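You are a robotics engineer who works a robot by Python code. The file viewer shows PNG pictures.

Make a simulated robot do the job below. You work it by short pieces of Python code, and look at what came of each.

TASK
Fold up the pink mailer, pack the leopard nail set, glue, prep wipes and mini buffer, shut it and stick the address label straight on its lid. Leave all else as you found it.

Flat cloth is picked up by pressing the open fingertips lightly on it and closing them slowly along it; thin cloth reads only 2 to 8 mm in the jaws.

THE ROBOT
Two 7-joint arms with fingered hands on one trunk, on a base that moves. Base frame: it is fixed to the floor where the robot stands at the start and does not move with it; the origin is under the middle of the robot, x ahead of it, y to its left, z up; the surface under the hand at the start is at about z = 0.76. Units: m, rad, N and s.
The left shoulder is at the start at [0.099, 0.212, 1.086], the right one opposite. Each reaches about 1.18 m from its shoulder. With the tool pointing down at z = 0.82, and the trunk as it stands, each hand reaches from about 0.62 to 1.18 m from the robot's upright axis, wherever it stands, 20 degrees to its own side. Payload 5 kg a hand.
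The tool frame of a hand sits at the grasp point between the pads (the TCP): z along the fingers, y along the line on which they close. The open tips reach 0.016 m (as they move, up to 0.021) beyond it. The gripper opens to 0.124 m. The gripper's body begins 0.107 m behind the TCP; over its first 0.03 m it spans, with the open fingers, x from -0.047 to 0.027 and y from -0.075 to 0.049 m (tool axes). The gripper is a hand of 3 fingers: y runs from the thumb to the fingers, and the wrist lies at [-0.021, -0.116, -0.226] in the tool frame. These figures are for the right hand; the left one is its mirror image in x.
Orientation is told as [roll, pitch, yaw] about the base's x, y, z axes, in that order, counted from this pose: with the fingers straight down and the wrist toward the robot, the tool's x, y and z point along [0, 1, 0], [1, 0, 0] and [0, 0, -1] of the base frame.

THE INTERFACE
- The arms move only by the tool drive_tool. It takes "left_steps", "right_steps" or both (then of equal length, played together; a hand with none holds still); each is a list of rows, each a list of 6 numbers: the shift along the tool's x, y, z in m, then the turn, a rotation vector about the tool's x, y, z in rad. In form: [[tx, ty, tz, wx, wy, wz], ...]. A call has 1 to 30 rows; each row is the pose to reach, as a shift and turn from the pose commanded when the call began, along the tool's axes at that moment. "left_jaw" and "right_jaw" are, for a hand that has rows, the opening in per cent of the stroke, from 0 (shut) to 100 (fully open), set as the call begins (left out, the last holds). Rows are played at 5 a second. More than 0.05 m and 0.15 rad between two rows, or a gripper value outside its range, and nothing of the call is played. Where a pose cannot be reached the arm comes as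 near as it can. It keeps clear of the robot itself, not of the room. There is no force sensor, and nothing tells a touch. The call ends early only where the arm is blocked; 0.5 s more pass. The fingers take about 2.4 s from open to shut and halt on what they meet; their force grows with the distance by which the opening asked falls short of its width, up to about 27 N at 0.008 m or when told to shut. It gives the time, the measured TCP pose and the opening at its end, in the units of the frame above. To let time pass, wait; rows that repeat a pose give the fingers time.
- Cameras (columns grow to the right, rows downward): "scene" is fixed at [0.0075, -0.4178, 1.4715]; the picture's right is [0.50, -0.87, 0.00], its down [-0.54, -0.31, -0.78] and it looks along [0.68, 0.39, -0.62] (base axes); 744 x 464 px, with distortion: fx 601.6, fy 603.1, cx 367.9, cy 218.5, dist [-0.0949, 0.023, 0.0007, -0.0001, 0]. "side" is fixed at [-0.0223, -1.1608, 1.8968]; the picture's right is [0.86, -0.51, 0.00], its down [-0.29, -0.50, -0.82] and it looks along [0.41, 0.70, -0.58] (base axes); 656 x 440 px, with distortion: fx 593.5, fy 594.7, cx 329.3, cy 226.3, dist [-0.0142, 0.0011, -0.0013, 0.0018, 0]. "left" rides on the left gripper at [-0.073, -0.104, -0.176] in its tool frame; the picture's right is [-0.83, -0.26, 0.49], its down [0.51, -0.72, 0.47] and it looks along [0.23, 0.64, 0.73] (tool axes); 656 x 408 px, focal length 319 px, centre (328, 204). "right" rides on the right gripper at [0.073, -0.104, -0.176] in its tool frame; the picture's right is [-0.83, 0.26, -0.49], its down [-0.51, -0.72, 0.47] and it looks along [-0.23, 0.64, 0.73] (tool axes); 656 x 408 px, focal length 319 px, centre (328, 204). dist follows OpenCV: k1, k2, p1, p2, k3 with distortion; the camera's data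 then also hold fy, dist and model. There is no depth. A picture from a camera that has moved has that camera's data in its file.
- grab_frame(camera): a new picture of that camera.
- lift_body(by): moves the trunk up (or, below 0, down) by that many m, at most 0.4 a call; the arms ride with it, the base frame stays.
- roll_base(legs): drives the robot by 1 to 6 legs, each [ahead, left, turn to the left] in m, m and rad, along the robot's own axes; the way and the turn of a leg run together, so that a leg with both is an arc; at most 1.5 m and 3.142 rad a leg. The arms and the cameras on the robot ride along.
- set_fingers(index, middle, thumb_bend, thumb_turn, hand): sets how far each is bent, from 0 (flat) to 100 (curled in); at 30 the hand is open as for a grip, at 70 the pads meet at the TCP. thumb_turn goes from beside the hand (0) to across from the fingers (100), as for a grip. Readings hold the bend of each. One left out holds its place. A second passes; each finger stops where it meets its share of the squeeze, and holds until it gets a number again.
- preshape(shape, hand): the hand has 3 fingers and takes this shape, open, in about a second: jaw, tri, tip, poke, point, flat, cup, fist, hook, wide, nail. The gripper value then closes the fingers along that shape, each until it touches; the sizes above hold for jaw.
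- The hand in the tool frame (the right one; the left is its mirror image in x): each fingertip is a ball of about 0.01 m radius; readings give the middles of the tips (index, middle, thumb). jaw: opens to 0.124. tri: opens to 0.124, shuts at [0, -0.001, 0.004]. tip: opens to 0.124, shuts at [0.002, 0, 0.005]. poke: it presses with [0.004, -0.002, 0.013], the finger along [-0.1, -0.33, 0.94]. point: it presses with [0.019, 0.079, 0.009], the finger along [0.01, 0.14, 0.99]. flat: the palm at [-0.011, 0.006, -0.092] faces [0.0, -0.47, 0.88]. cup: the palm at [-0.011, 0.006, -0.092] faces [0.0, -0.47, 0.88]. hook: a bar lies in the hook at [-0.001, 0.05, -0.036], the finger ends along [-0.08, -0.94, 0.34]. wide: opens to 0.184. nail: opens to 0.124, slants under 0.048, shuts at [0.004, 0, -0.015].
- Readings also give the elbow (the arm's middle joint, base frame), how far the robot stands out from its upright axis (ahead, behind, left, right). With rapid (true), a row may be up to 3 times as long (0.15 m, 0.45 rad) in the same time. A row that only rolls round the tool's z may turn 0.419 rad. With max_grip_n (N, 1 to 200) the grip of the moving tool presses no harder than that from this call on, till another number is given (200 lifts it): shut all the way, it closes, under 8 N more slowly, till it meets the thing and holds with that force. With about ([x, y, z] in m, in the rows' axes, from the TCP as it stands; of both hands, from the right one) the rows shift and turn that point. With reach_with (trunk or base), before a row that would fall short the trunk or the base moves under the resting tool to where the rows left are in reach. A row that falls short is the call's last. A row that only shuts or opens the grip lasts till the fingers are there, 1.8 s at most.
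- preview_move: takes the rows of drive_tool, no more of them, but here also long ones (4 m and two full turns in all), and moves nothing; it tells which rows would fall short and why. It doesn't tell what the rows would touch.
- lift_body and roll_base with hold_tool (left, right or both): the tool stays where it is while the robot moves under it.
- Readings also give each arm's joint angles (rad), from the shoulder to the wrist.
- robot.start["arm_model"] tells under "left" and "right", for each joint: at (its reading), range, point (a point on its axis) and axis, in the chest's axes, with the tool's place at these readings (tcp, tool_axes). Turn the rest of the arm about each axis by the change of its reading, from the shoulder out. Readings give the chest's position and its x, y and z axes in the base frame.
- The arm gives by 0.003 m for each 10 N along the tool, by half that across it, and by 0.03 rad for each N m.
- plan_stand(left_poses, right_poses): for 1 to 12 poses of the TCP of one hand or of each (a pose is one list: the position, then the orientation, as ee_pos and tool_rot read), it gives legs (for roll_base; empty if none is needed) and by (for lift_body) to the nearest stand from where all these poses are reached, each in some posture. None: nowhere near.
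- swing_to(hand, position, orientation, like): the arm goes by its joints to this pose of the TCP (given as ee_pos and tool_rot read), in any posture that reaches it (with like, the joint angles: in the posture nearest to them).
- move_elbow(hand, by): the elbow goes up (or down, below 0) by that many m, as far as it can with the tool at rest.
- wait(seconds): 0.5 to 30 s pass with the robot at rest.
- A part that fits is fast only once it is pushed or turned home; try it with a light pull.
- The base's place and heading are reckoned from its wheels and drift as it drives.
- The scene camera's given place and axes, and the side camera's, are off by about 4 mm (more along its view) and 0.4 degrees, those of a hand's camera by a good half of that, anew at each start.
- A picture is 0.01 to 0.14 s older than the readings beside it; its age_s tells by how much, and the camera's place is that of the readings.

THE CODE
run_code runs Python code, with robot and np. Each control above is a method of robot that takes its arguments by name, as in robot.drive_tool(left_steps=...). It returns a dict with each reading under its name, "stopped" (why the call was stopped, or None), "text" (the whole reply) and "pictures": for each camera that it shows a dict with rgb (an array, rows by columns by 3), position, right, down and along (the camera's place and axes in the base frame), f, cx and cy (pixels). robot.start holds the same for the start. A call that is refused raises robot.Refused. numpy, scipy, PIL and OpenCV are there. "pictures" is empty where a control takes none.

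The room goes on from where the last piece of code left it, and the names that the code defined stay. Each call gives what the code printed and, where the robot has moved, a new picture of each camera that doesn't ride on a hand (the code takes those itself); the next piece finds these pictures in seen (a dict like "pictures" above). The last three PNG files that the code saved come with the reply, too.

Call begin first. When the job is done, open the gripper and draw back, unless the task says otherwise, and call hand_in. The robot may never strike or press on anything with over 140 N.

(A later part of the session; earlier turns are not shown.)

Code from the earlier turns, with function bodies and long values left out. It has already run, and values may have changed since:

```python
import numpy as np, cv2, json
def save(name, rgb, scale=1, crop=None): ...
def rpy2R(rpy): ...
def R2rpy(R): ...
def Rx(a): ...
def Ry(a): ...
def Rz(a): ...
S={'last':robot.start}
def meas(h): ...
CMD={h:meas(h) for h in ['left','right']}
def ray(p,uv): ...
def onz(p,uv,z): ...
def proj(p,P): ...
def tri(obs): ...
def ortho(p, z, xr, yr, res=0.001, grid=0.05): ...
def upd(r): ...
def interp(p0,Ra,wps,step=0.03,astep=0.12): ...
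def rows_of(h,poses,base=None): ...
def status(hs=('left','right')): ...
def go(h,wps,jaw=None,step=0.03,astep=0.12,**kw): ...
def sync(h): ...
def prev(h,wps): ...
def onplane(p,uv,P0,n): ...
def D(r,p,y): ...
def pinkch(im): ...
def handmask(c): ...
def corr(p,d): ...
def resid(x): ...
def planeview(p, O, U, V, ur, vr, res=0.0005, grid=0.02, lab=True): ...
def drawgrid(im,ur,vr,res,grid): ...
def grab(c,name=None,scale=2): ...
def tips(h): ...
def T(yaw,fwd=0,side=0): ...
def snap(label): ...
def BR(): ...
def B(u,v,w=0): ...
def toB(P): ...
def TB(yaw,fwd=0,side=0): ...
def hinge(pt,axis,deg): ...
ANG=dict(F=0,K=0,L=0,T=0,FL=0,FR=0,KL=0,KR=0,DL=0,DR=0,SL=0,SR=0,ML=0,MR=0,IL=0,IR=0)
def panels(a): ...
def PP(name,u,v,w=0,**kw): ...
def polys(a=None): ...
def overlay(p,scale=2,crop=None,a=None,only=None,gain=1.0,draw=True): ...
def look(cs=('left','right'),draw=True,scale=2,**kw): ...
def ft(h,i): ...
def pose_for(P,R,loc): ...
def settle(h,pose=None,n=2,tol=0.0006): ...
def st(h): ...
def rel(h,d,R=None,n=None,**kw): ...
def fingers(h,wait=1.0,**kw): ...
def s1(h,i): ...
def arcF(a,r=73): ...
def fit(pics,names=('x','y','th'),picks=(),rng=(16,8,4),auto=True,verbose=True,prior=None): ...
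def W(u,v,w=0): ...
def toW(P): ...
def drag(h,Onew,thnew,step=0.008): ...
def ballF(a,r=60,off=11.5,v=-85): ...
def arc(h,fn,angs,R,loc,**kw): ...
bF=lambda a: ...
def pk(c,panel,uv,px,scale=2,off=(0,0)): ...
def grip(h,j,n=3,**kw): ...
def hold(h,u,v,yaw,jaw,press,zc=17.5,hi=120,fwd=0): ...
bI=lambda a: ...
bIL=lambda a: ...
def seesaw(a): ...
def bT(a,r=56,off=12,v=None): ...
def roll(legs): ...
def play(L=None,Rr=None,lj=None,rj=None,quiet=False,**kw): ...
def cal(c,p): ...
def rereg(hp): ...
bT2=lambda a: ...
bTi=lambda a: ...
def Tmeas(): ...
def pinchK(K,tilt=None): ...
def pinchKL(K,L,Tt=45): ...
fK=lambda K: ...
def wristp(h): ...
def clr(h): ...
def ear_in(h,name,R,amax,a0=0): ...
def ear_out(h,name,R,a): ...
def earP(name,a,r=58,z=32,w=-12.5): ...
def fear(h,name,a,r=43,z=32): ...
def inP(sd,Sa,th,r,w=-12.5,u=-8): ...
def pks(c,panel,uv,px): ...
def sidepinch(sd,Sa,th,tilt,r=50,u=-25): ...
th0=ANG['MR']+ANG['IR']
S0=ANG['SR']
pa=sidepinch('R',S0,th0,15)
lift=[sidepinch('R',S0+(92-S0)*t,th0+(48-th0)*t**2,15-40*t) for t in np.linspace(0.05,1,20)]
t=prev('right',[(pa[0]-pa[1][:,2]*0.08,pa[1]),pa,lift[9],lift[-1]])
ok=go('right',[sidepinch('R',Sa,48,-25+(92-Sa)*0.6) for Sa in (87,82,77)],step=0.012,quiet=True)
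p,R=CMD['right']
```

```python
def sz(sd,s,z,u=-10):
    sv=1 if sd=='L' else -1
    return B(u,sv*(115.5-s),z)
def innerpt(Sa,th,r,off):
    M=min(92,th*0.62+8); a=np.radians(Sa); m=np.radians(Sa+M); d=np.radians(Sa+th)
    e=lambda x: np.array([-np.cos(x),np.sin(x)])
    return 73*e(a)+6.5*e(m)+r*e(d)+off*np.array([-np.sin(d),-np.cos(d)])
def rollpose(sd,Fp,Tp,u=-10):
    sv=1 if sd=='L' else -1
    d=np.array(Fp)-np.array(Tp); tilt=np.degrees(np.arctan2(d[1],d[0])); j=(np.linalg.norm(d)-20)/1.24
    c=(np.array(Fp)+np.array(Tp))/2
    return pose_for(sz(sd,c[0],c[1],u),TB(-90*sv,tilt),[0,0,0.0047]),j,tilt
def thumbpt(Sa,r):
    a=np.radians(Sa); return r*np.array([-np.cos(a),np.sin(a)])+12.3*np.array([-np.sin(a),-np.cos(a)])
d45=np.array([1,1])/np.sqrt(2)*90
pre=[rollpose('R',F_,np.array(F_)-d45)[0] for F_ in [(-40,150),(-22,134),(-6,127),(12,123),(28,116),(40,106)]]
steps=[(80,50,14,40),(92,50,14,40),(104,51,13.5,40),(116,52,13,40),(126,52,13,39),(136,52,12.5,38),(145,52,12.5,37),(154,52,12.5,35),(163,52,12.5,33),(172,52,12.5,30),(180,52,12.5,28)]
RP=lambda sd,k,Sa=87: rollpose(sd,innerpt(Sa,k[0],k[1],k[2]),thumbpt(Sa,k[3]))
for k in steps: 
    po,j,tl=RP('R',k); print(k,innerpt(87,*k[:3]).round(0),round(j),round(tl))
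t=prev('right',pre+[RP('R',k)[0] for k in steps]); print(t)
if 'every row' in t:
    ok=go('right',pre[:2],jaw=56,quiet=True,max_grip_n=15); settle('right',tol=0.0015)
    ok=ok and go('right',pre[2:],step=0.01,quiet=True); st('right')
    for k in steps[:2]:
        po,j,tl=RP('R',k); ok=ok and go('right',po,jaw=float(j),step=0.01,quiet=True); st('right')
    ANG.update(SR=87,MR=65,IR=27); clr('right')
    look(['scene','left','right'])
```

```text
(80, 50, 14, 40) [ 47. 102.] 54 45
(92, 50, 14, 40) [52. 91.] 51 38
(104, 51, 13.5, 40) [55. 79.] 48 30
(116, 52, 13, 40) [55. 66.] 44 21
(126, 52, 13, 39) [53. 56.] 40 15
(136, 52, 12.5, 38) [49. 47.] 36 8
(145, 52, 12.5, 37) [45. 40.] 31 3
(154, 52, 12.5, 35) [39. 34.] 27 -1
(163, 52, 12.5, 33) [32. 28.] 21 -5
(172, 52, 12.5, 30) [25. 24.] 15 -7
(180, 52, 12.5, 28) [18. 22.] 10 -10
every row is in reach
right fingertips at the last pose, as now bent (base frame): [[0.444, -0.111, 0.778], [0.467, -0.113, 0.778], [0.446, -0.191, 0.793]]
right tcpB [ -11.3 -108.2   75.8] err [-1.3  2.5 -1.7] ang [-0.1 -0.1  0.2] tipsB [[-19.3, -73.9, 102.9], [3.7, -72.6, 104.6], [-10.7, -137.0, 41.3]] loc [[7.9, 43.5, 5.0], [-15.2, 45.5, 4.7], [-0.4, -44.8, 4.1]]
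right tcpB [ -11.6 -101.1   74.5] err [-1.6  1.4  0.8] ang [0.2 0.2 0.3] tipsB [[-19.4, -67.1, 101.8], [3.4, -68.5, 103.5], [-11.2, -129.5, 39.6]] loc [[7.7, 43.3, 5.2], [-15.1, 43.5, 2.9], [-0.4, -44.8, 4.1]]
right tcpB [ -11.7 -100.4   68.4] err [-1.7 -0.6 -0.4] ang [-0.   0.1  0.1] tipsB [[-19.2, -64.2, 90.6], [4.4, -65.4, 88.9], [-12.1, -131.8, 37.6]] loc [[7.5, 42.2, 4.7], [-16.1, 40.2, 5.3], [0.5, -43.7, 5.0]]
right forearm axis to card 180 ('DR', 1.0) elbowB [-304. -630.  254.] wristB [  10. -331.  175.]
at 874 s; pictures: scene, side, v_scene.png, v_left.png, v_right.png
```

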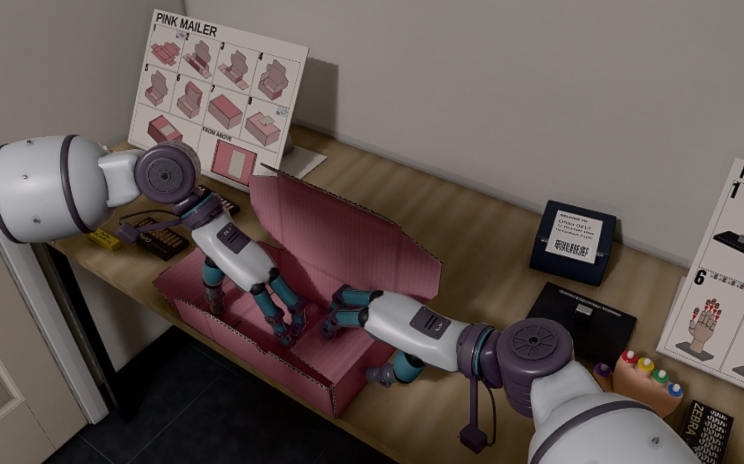

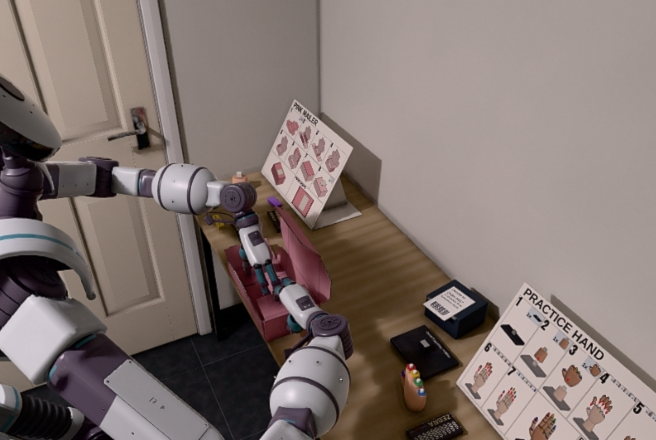

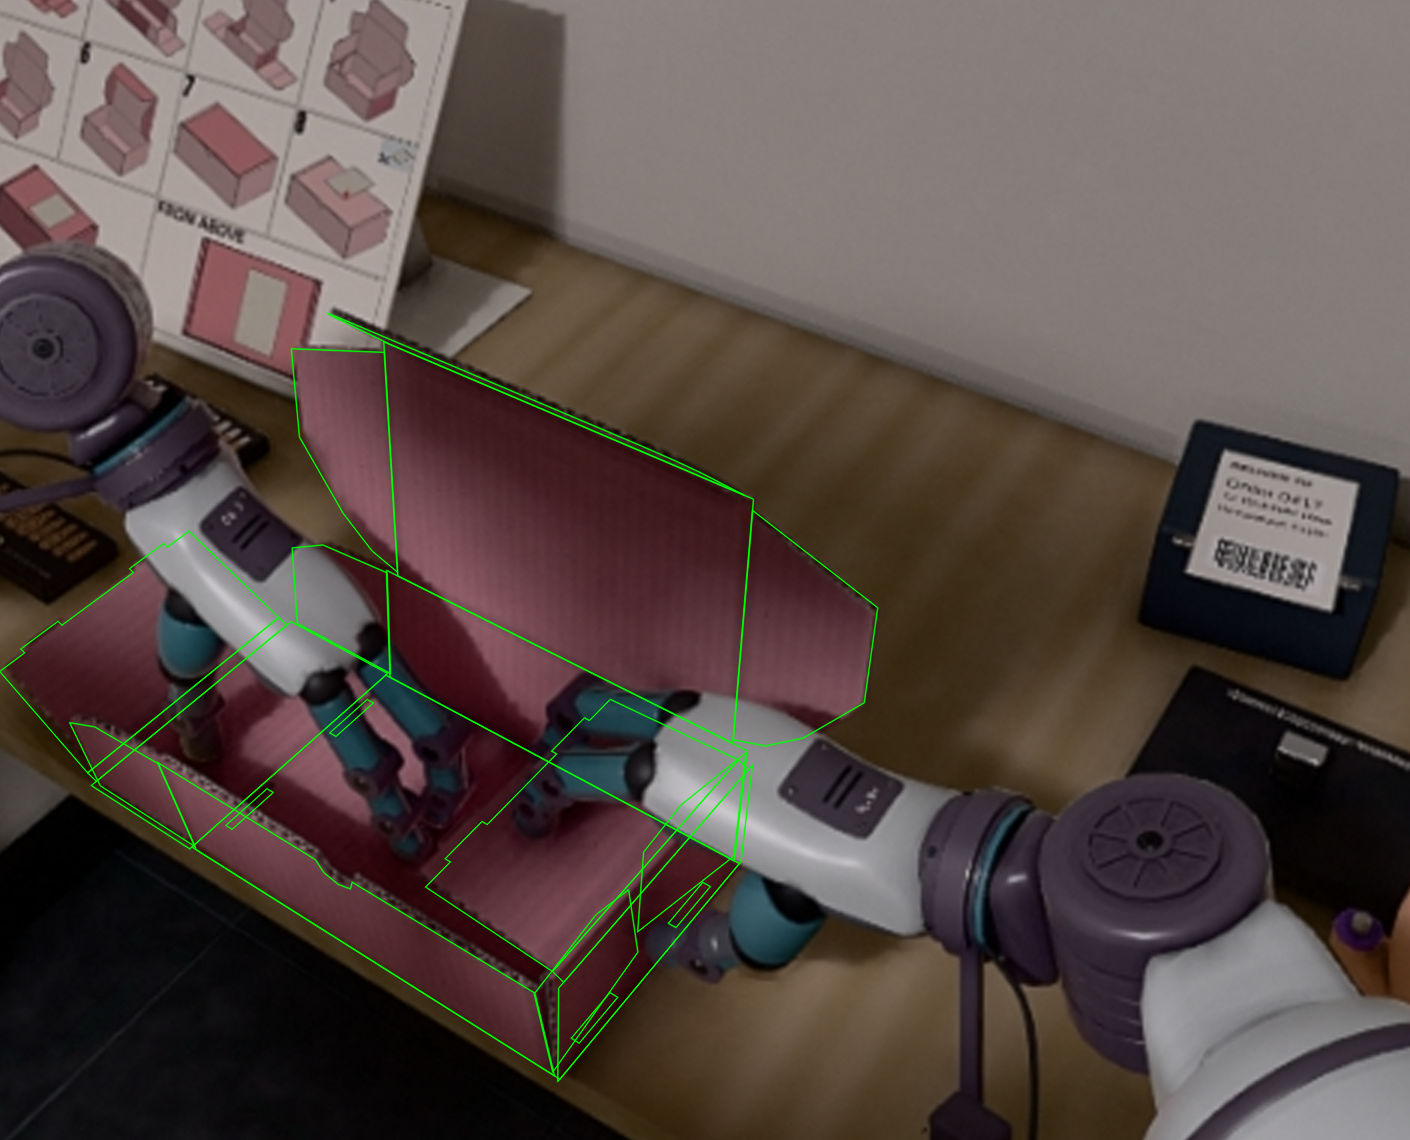

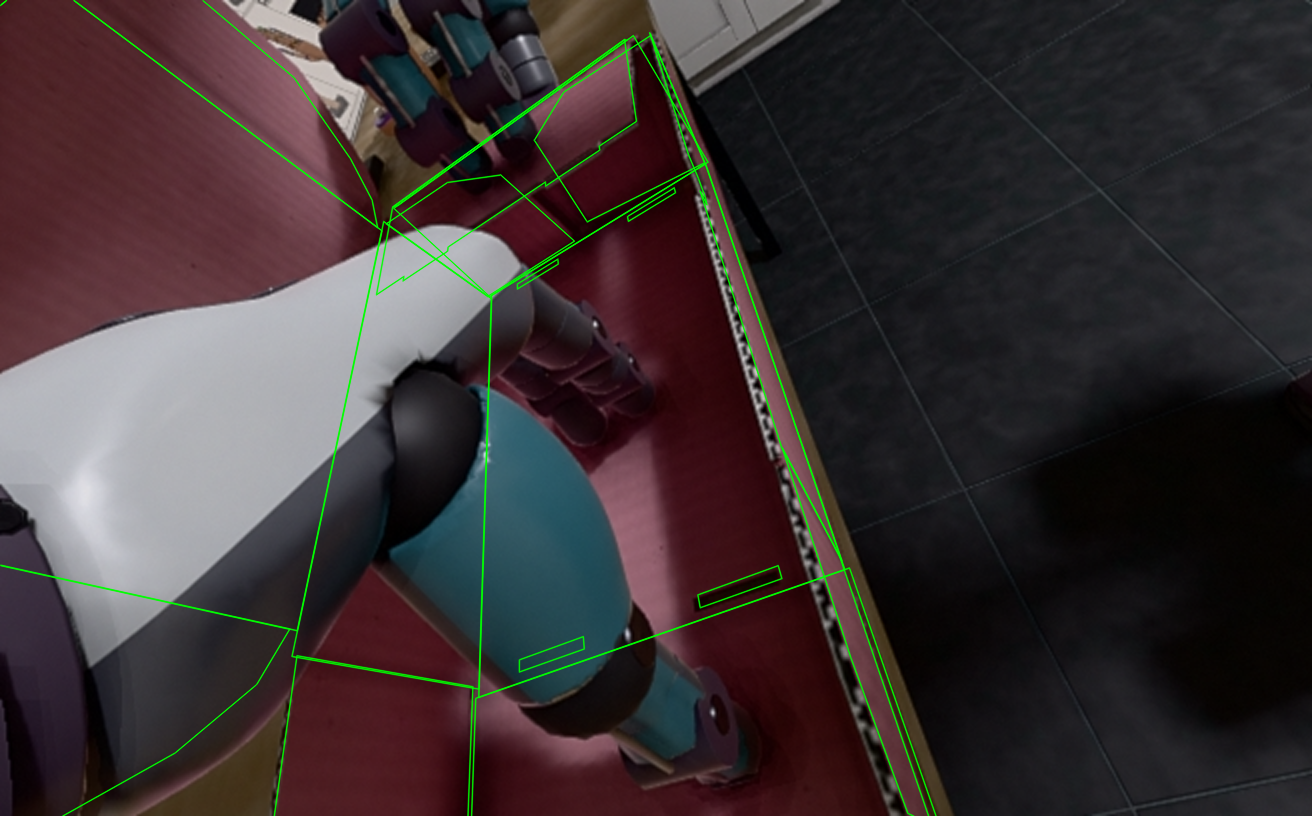

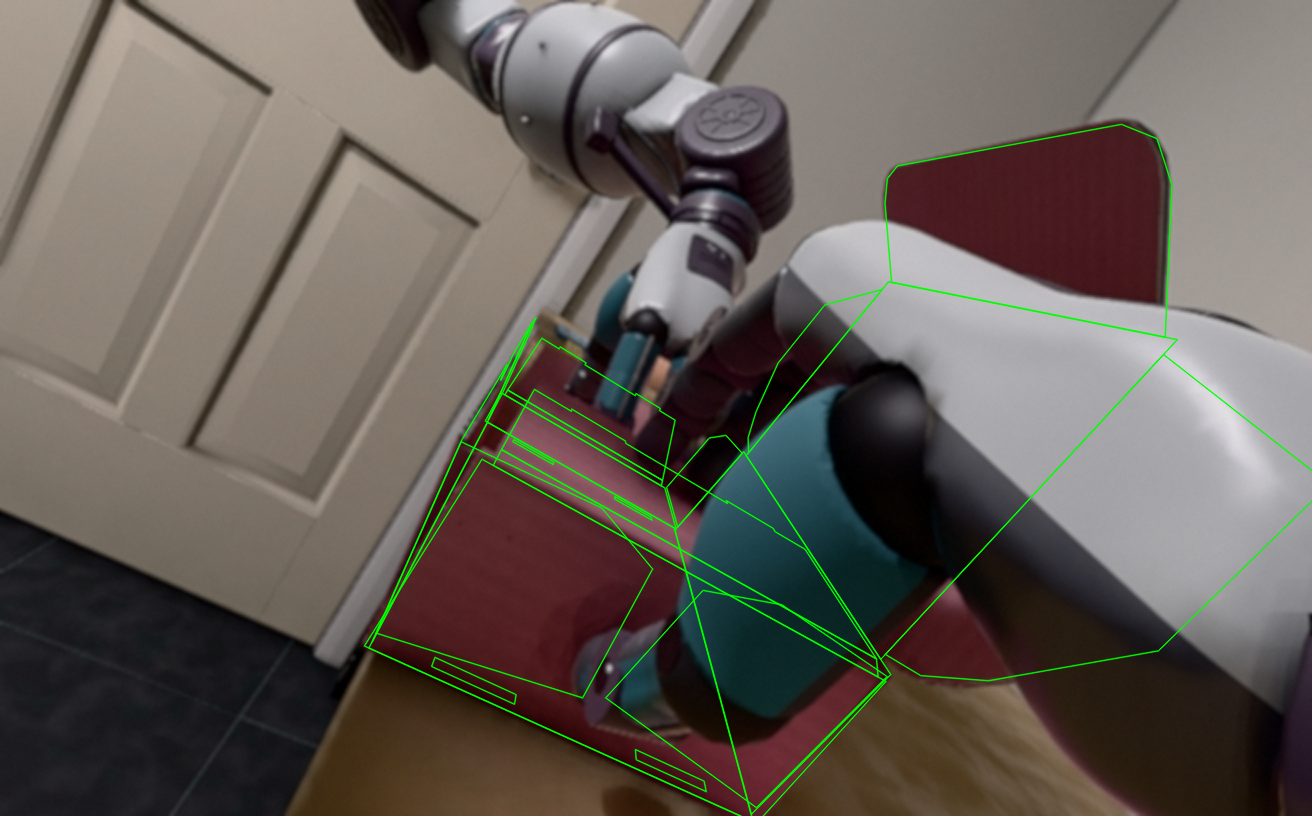

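```python
for k in steps[2:8]:
    po,j,tl=RP('R',k,89); ok=go('right',po,jaw=float(j),step=0.008,astep=0.07,quiet=True); st('right')
    if not ok: break
ANG.update(SR=89,MR=92,IR=62); st('left')
look(['scene','left','right'])
```

```text
right tcpB [-10.3 -95.7  64. ] err [-0.3 -0.3  1.6] ang [ 0.2 -0.1  0.1] tipsB [[-18.2, -59.0, 77.2], [4.3, -58.2, 78.5], [-10.1, -129.1, 42.1]] loc [[7.8, 38.6, 5.5], [-14.7, 39.9, 4.7], [-0.1, -39.8, 3.7]]
right tcpB [ -9.9 -94.8  58.3] err [ 0.1 -0.2  1.9] ang [ 0.2  0.  -0. ] tipsB [[-17.4, -57.9, 65.4], [6.0, -57.6, 65.3], [-10.4, -130.7, 41.7]] loc [[7.6, 37.2, 5.4], [-15.8, 37.5, 5.6], [0.5, -39.3, 3.9]]
right tcpB [-11.5 -95.1  52.1] err [-1.5  0.3  0.9] ang [ 0.3 -0.   0. ] tipsB [[-19.4, -61.0, 54.8], [5.1, -59.4, 55.3], [-11.0, -127.7, 40.3]] loc [[7.8, 33.8, 5.1], [-16.7, 35.5, 5.0], [-0.5, -34.5, 4.0]]
right tcpB [-10.8 -96.   47.4] err [-0.8  1.1  1.4] ang [ 0.1  0.1 -0.1] tipsB [[-19.2, -64.9, 45.9], [5.2, -62.4, 46.3], [-11.4, -125.7, 41.3]] loc [[8.5, 30.7, 5.0], [-15.9, 33.3, 4.9], [0.6, -30.2, 2.7]]
right tcpB [-10.1 -98.8  44.8] err [-0.1  0.4  2.6] ang [ 0.4  0.  -0. ] tipsB [[-19.3, -71.2, 40.0], [4.1, -70.2, 41.2], [-11.2, -124.8, 41.0]] loc [[9.2, 27.4, 5.6], [-14.2, 28.5, 4.4], [1.1, -26.1, 3.0]]
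right tcpB [  -9.5 -102.5   39.1] err [ 0.5 -0.8  0.9] ang [ 0.1  0.2 -0.2] tipsB [[-18.4, -77.7, 34.1], [5.6, -77.2, 33.8], [-10.7, -126.1, 38.5]] loc [[9.0, 25.0, 3.9], [-15.0, 25.6, 4.1], [1.1, -23.5, 1.7]]
left tcpB [-16.   87.8  16.1] err [ 0.8 -4.   8.6] ang [-1.3 -0.7  0.2] tipsB [[-15.0, 20.0, 12.8], [9.1, 24.0, 12.9], [-26.8, 153.1, 12.1]] loc [[-8.5, 67.2, 4.8], [15.9, 66.6, 5.0], [-1.6, -66.2, 2.4]]
at 880 s; pictures: scene, side, v_scene.png, v_left.png, v_right.png
```

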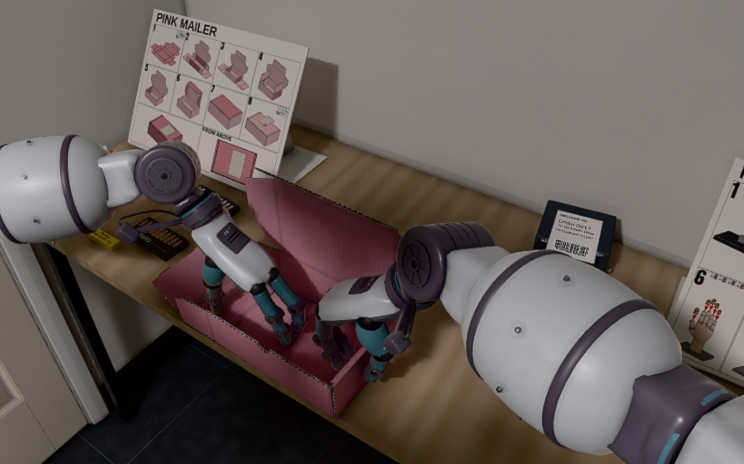

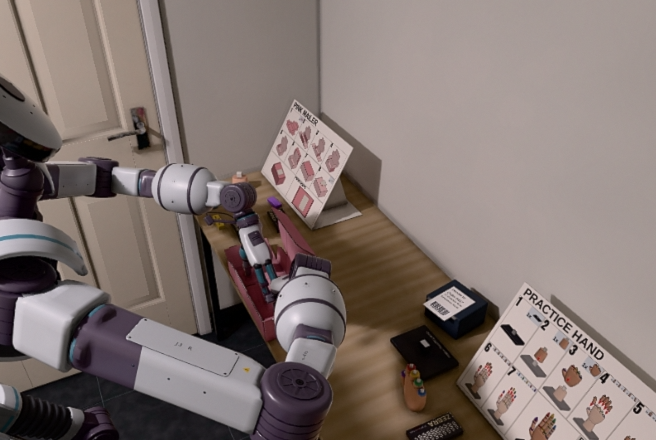

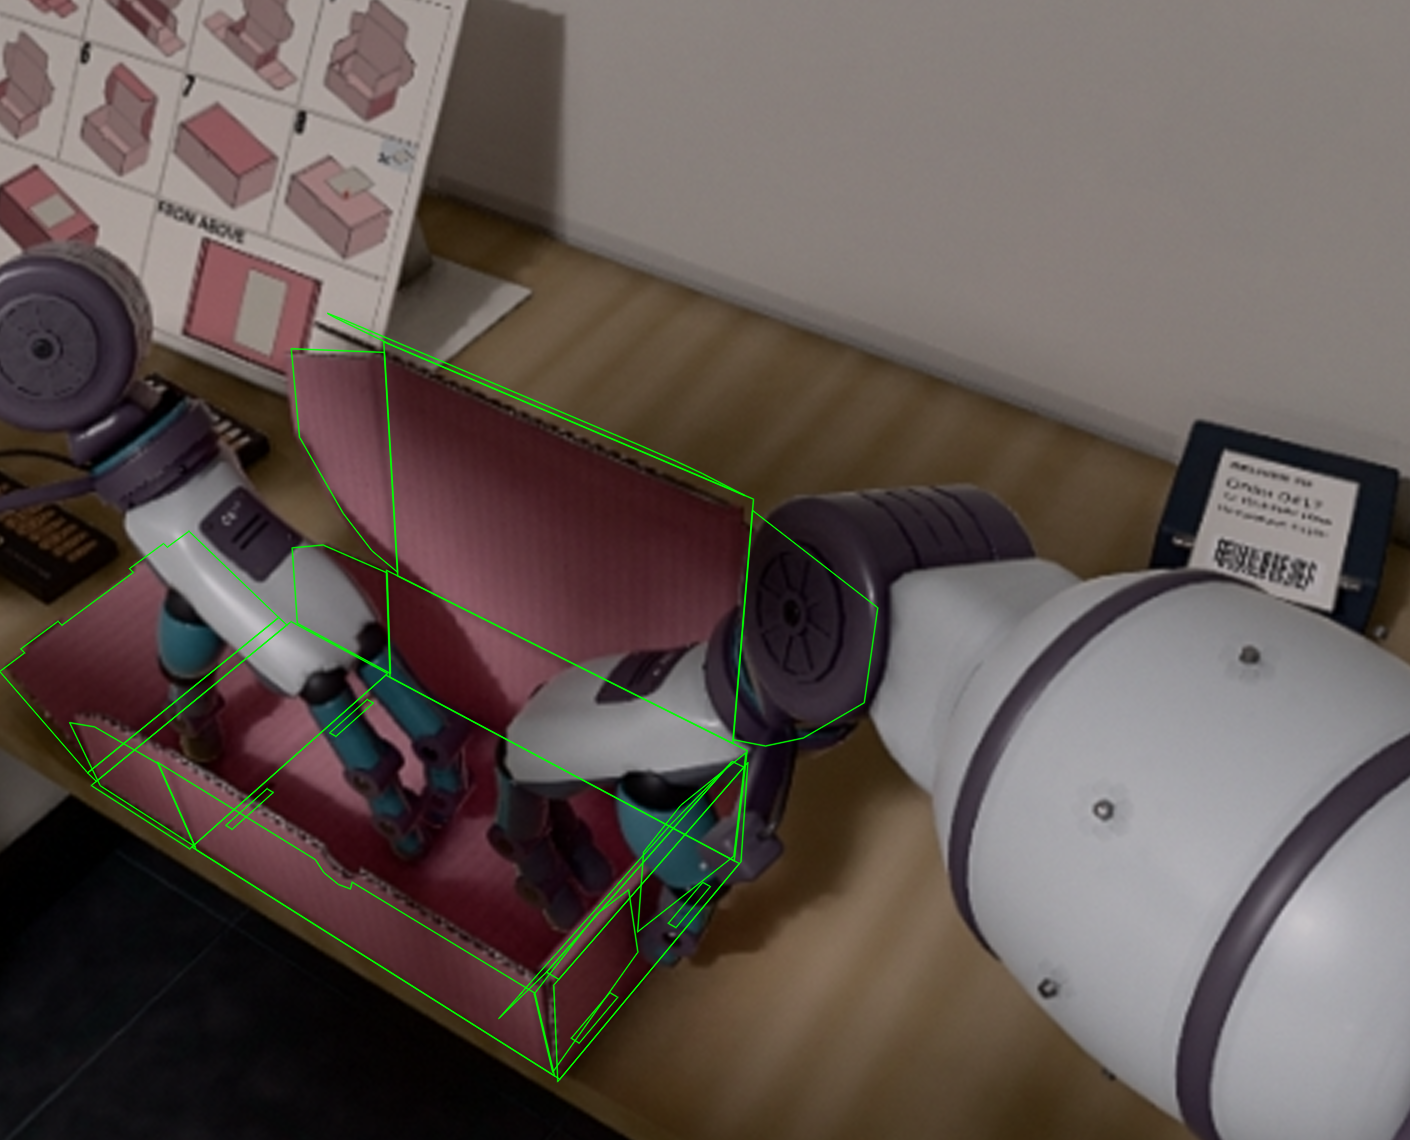

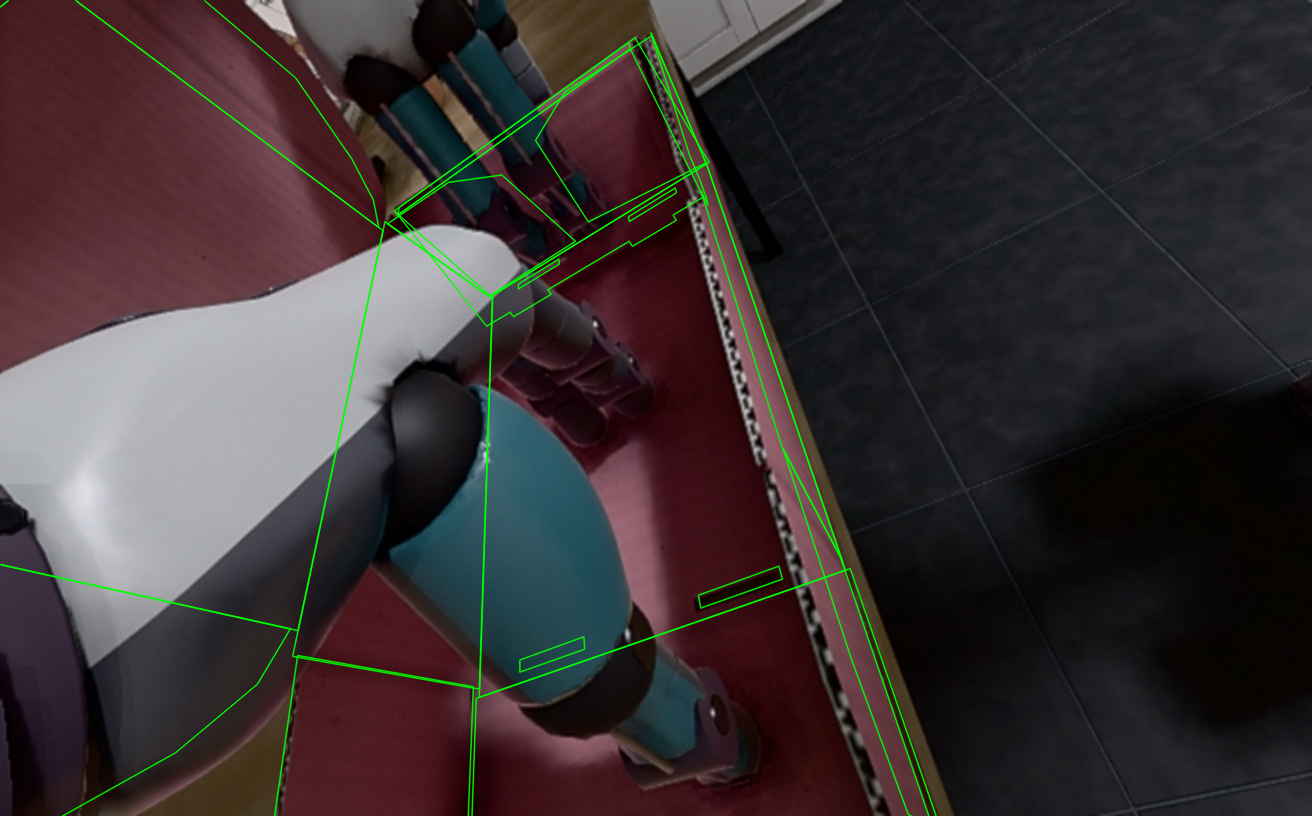

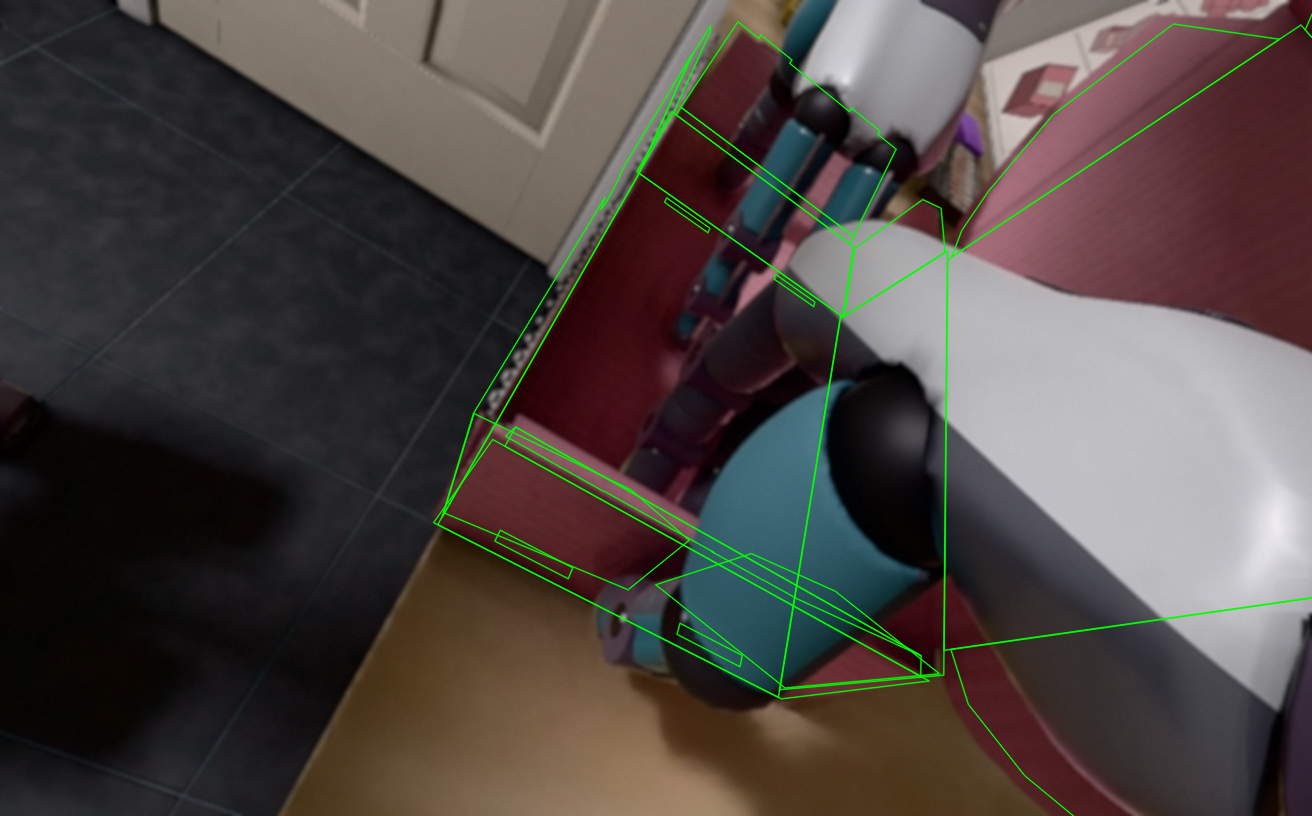

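```python
for k in steps[8:]:
    po,j,tl=RP('R',k,89); ok=go('right',[po,po],jaw=float(j),step=0.008,astep=0.07,quiet=True); st('right'); print(j,S['last']['right_finger_gap'])
    if not ok: break
ANG.update(SR=90,MR=90,IR=90,F=87,K=86)
p=grab('left',scale=0); save('mid.png',overlay(p,4,(170,0,400,200),gain=1.8,draw=False))
grip('right',0,n=5,max_grip_n=200); st('right'); st('left')
p=grab('left',scale=0); save('mid2.png',overlay(p,4,(170,0,400,200),gain=1.8,draw=False))
look(['scene'])
```

```text
right tcpB [  -9.4 -105.1   37.9] err [ 0.6 -0.3  3.2] ang [0.1 0.3 0.1] tipsB [[-17.5, -84.6, 31.4], [5.7, -83.3, 31.7], [-9.5, -125.0, 38.3]] loc [[8.0, 21.2, 4.1], [-15.2, 22.4, 3.5], [0.1, -19.8, 1.9]]
21.276634844999414 0.0274
right tcpB [  -9.3 -106.2   36.6] err [0.7 2.1 5.3] ang [0.8 0.1 0.1] tipsB [[-17.4, -85.9, 29.4], [6.0, -85.4, 29.1], [-8.6, -125.3, 37.1]] loc [[8.0, 21.2, 4.1], [-15.4, 21.7, 4.3], [-0.7, -18.9, 2.3]]
15.355350427955115 0.027
right tcpB [  -9.2 -105.8   36.7] err [0.8 5.8 7.7] ang [ 1.  -0.3  0.2] tipsB [[-17.3, -85.8, 28.6], [6.5, -84.7, 28.8], [-8.5, -124.8, 38.0]] loc [[8.0, 21.2, 4.1], [-15.8, 22.2, 3.8], [-0.7, -18.9, 2.3]]
9.773880416684907 0.027
right gap 0.0247 loc [[8.3, 18.7, 2.7], [-15.2, 19.3, 2.7], [0.9, -16.5, 1.3]]
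right tcpB [ -10.2 -108.1   36.3] err [-0.2  3.5  7.3] ang [ 0.8 -0.3  0.1] tipsB [[-18.5, -90.3, 30.0], [5.0, -89.7, 30.0], [-11.1, -124.5, 38.2]] loc [[8.3, 18.7, 2.7], [-15.2, 19.3, 2.7], [0.9, -16.5, 1.3]]
left tcpB [-15.4  87.8  17.2] err [ 1.4 -4.1  9.7] ang [-1.  -0.8  0.2] tipsB [[-14.3, 20.0, 13.5], [9.3, 23.5, 13.9], [-26.6, 153.6, 13.2]] loc [[-8.5, 67.2, 4.8], [15.4, 67.0, 4.7], [-1.9, -66.8, 2.8]]
at 886 s; pictures: scene, side, mid.png, mid2.png, v_scene.png
```

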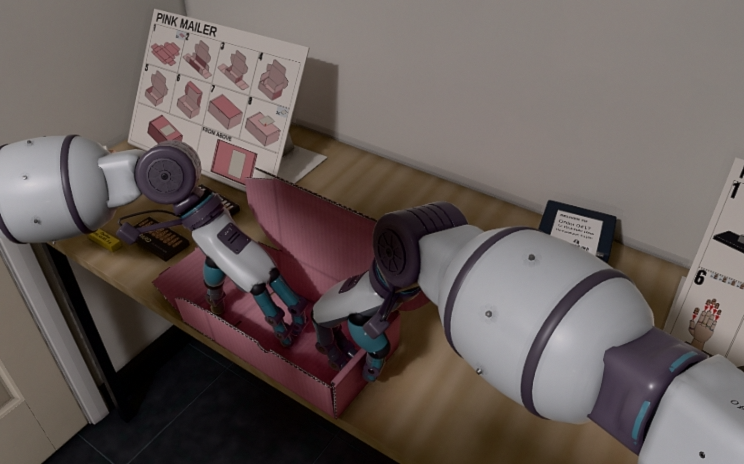

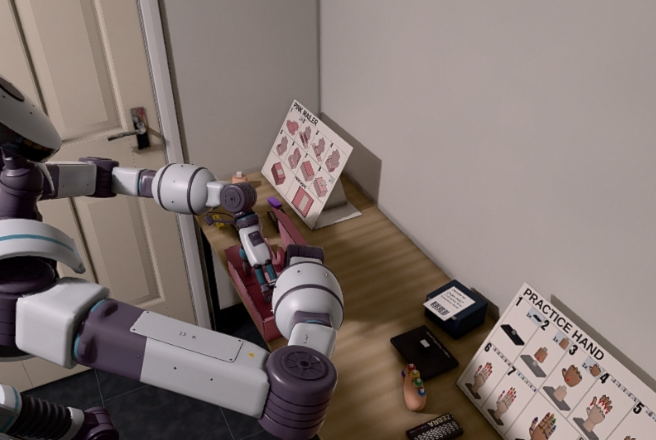

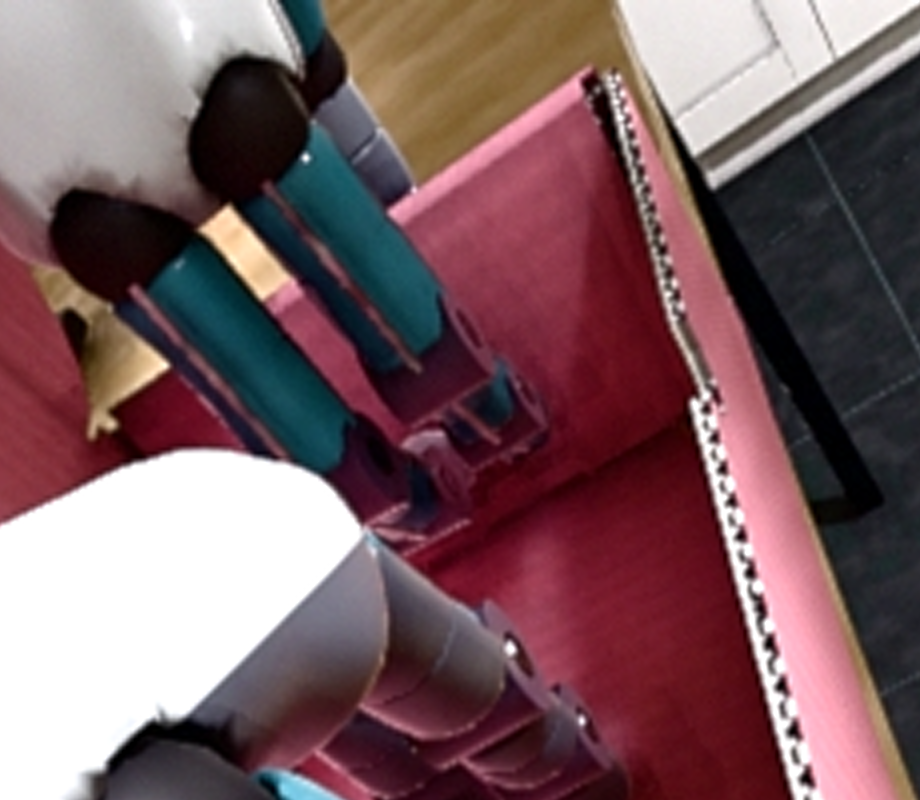

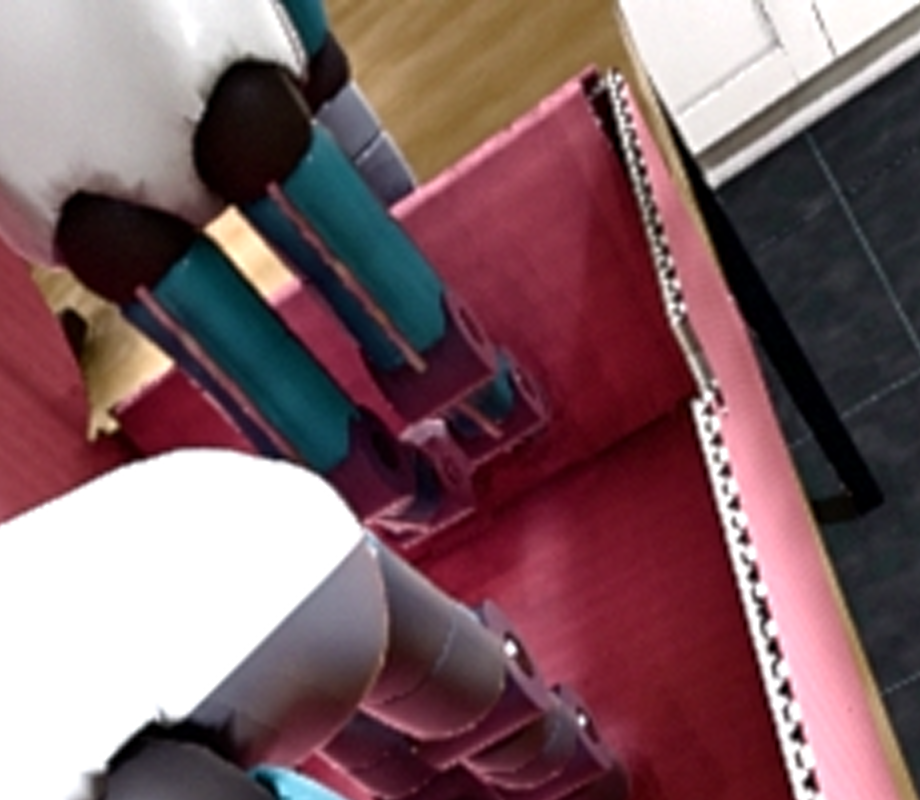

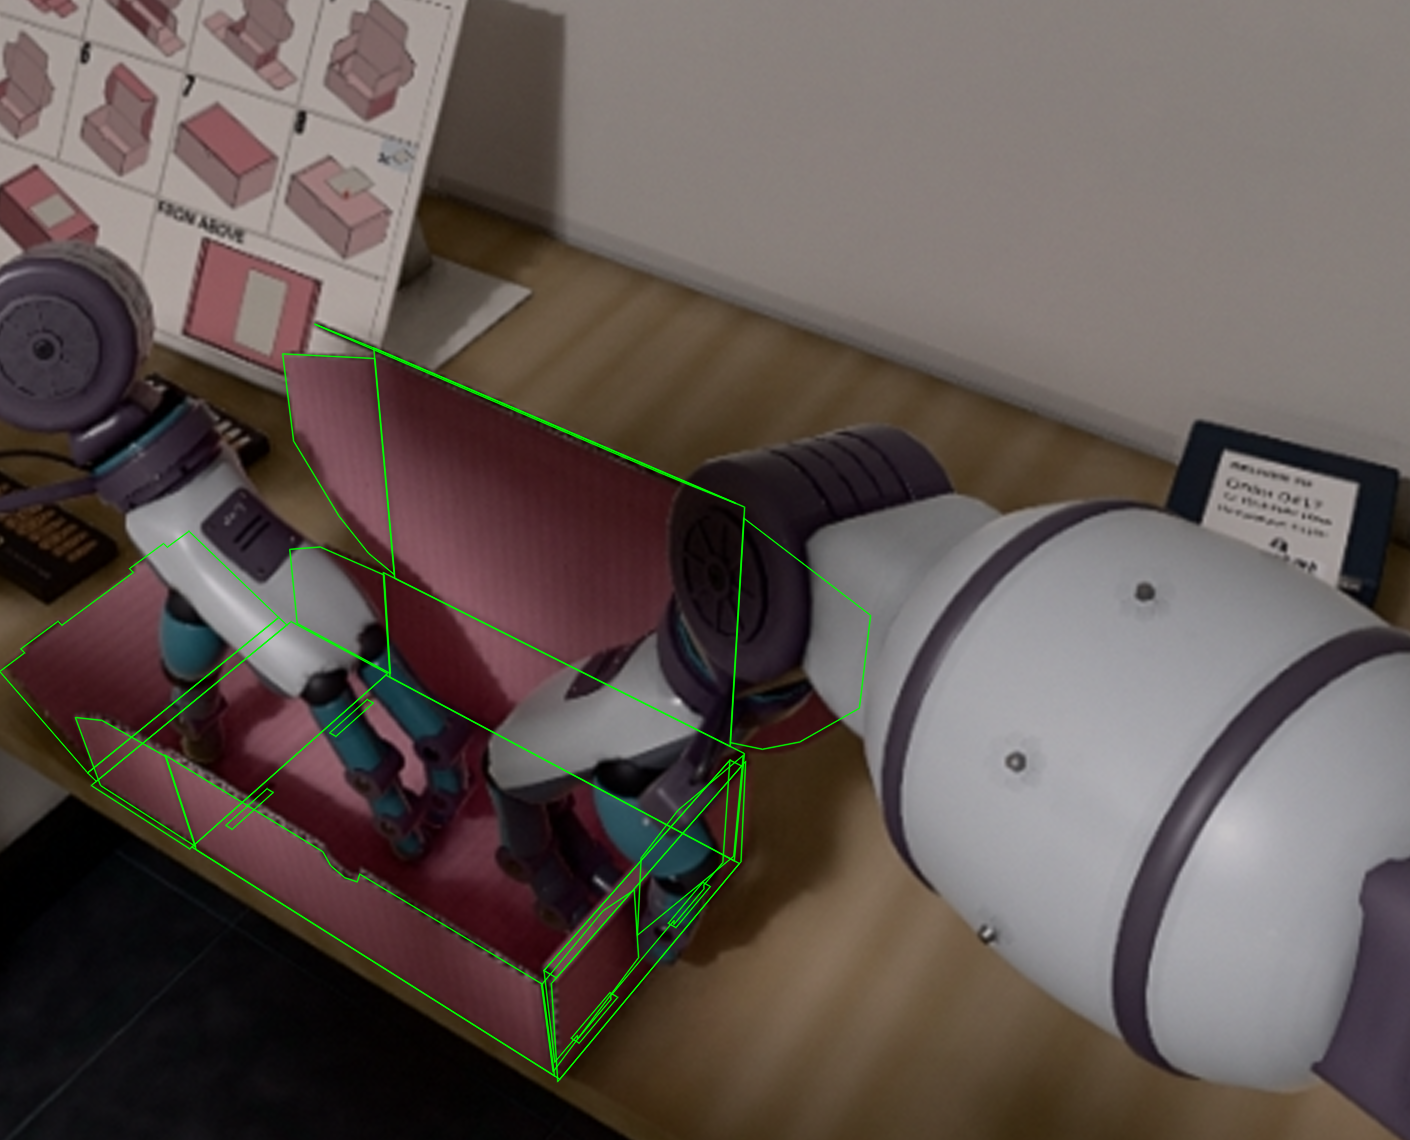

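```python
for dz in (4,4,3):
    rel('right',(0,0,dz)); grip('right',0,n=2); st('right')
p=grab('left',scale=0); save('mid2.png',overlay(p,4,(170,0,400,200),gain=1.8,draw=False))
look(['right'])
```

```text
right gap 0.0148 loc [[8.9, 13.2, 3.9], [-15.7, 14.5, 3.7], [1.0, -11.8, 1.3]]
right tcpB [  -8.7 -111.4   36.5] err [1.3 0.2 3.5] ang [ 0.1 -0.  -0.1] tipsB [[-17.6, -99.3, 30.0], [7.0, -98.0, 29.9], [-9.7, -123.2, 37.7]] loc [[8.9, 13.2, 3.9], [-15.7, 14.5, 3.7], [1.0, -11.8, 1.3]]
right gap 0.012 loc [[8.2, 12.8, 3.9], [-15.7, 14.5, 3.7], [-0.3, -11.2, 2.5]]
right tcpB [  -9.9 -111.7   36.2] err [ 0.1 -0.1 -0.8] ang [ 0.1 -0.  -0. ] tipsB [[-18.1, -100.0, 29.7], [5.8, -98.3, 29.6], [-9.6, -123.2, 36.1]] loc [[8.2, 12.8, 3.9], [-15.7, 14.5, 3.7], [-0.3, -11.2, 2.5]]
right gap 0.0121 loc [[7.6, 13.7, 4.0], [-15.7, 14.5, 3.7], [1.6, -10.5, 1.3]]
right tcpB [ -10.1 -111.6   37.6] err [-0.1 -0.  -2.4] ang [0.1 0.  0.1] tipsB [[-17.8, -99.0, 30.9], [5.5, -98.1, 31.0], [-11.7, -122.2, 38.5]] loc [[7.6, 13.7, 4.0], [-15.7, 14.5, 3.7], [1.6, -10.5, 1.3]]
at 890 s; pictures: scene, side, mid2.png, v_right.png
```

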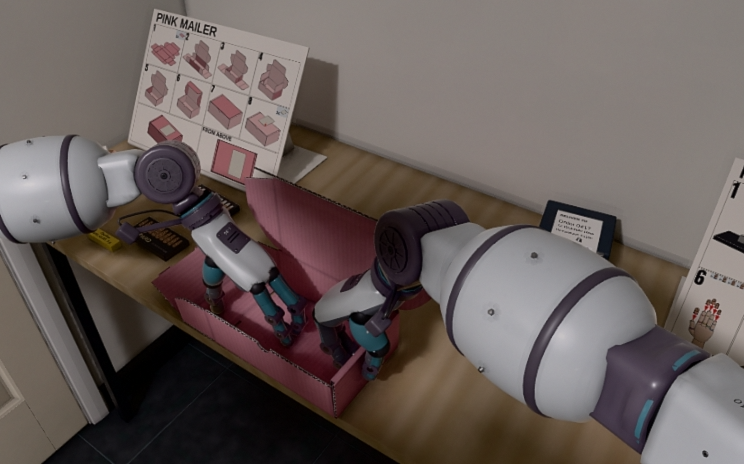

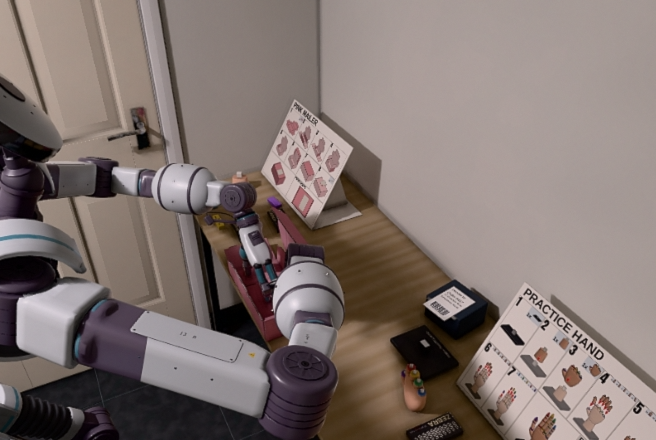

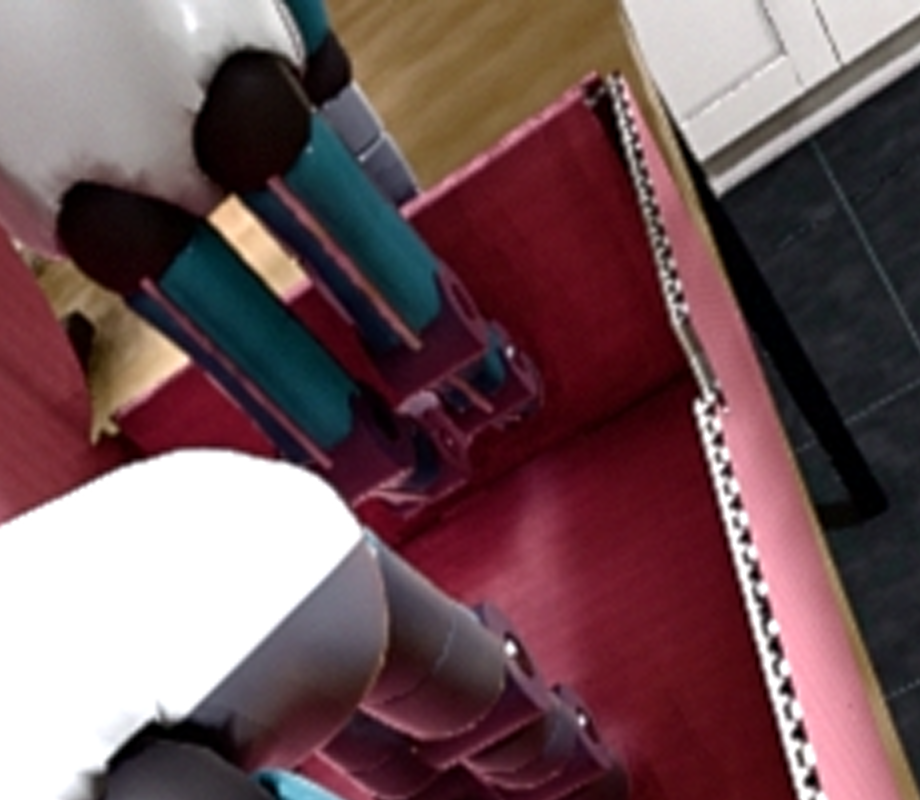

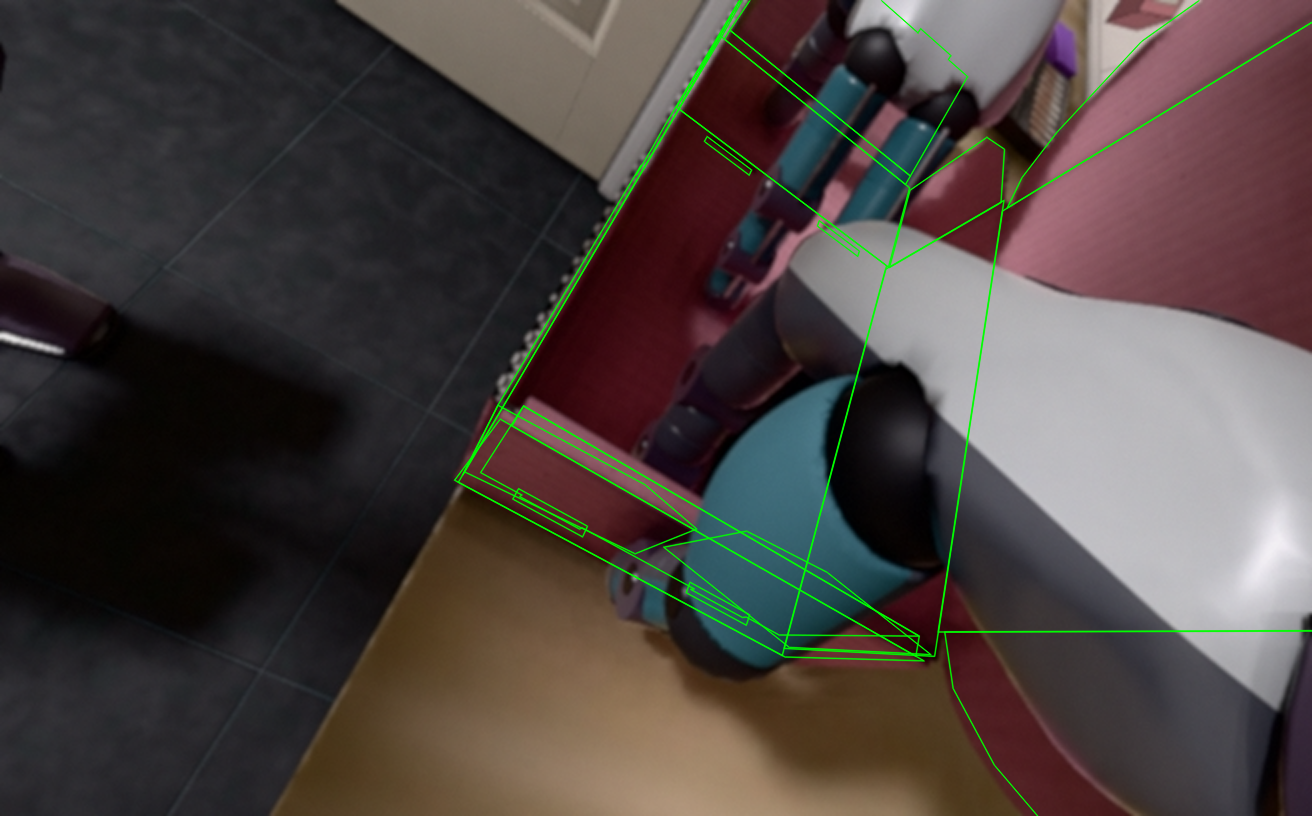

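```python
rel('right',(0,0,-7),step=0.003); grip('right',0,n=2); st('right')
upd(robot.wait(seconds=12))
rel('right',(0,0,3))
grip('right',14,n=3); st('right')
grip('right',30,n=3); st('right')
go('right',(B(-10,-113,125),TB(90,0)),quiet=True)
go('right',(B(-40,-200,170),TB(20,0)),quiet=True)
p=grab('left',scale=0); save('mid2.png',overlay(p,4,(170,0,400,200),gain=1.8,draw=False))
look(['scene','right'])
```

```text
right gap 0.0131 loc [[8.1, 12.7, 3.6], [-15.8, 12.8, 3.1], [-0.1, -12.0, 2.3]]
right tcpB [  -9.9 -111.    36. ] err [0.1 0.6 3. ] ang [ 0.2 -0.1  0. ] tipsB [[-18.0, -99.3, 29.9], [5.9, -99.1, 30.4], [-9.8, -123.2, 36.2]] loc [[8.1, 12.7, 3.6], [-15.8, 12.8, 3.1], [-0.1, -12.0, 2.3]]
right gap 0.019 loc [[9.0, 15.6, 4.1], [-14.9, 15.4, 1.8], [-0.2, -14.9, 1.5]]
right tcpB [  -9.8 -112.2   37.2] err [ 0.2 -0.6  1.2] ang [-0.1 -0.1  0.2] tipsB [[-18.8, -97.8, 29.9], [5.1, -97.5, 32.2], [-9.5, -127.1, 38.9]] loc [[9.0, 15.6, 4.1], [-14.9, 15.4, 1.8], [-0.2, -14.9, 1.5]]
right gap 0.0365 loc [[9.2, 28.8, 4.9], [-14.2, 28.0, 5.0], [0.2, -30.5, 4.2]]
right tcpB [  -9.7 -112.2   37.3] err [ 0.3 -0.6  1.3] ang [-0.1 -0.1  0.2] tipsB [[-18.9, -85.1, 26.5], [4.5, -85.8, 26.6], [-9.8, -142.9, 39.6]] loc [[9.2, 28.8, 4.9], [-14.2, 28.0, 5.0], [0.2, -30.5, 4.2]]
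at 911 s; pictures: scene, side, mid2.png, v_scene.png, v_right.png
```

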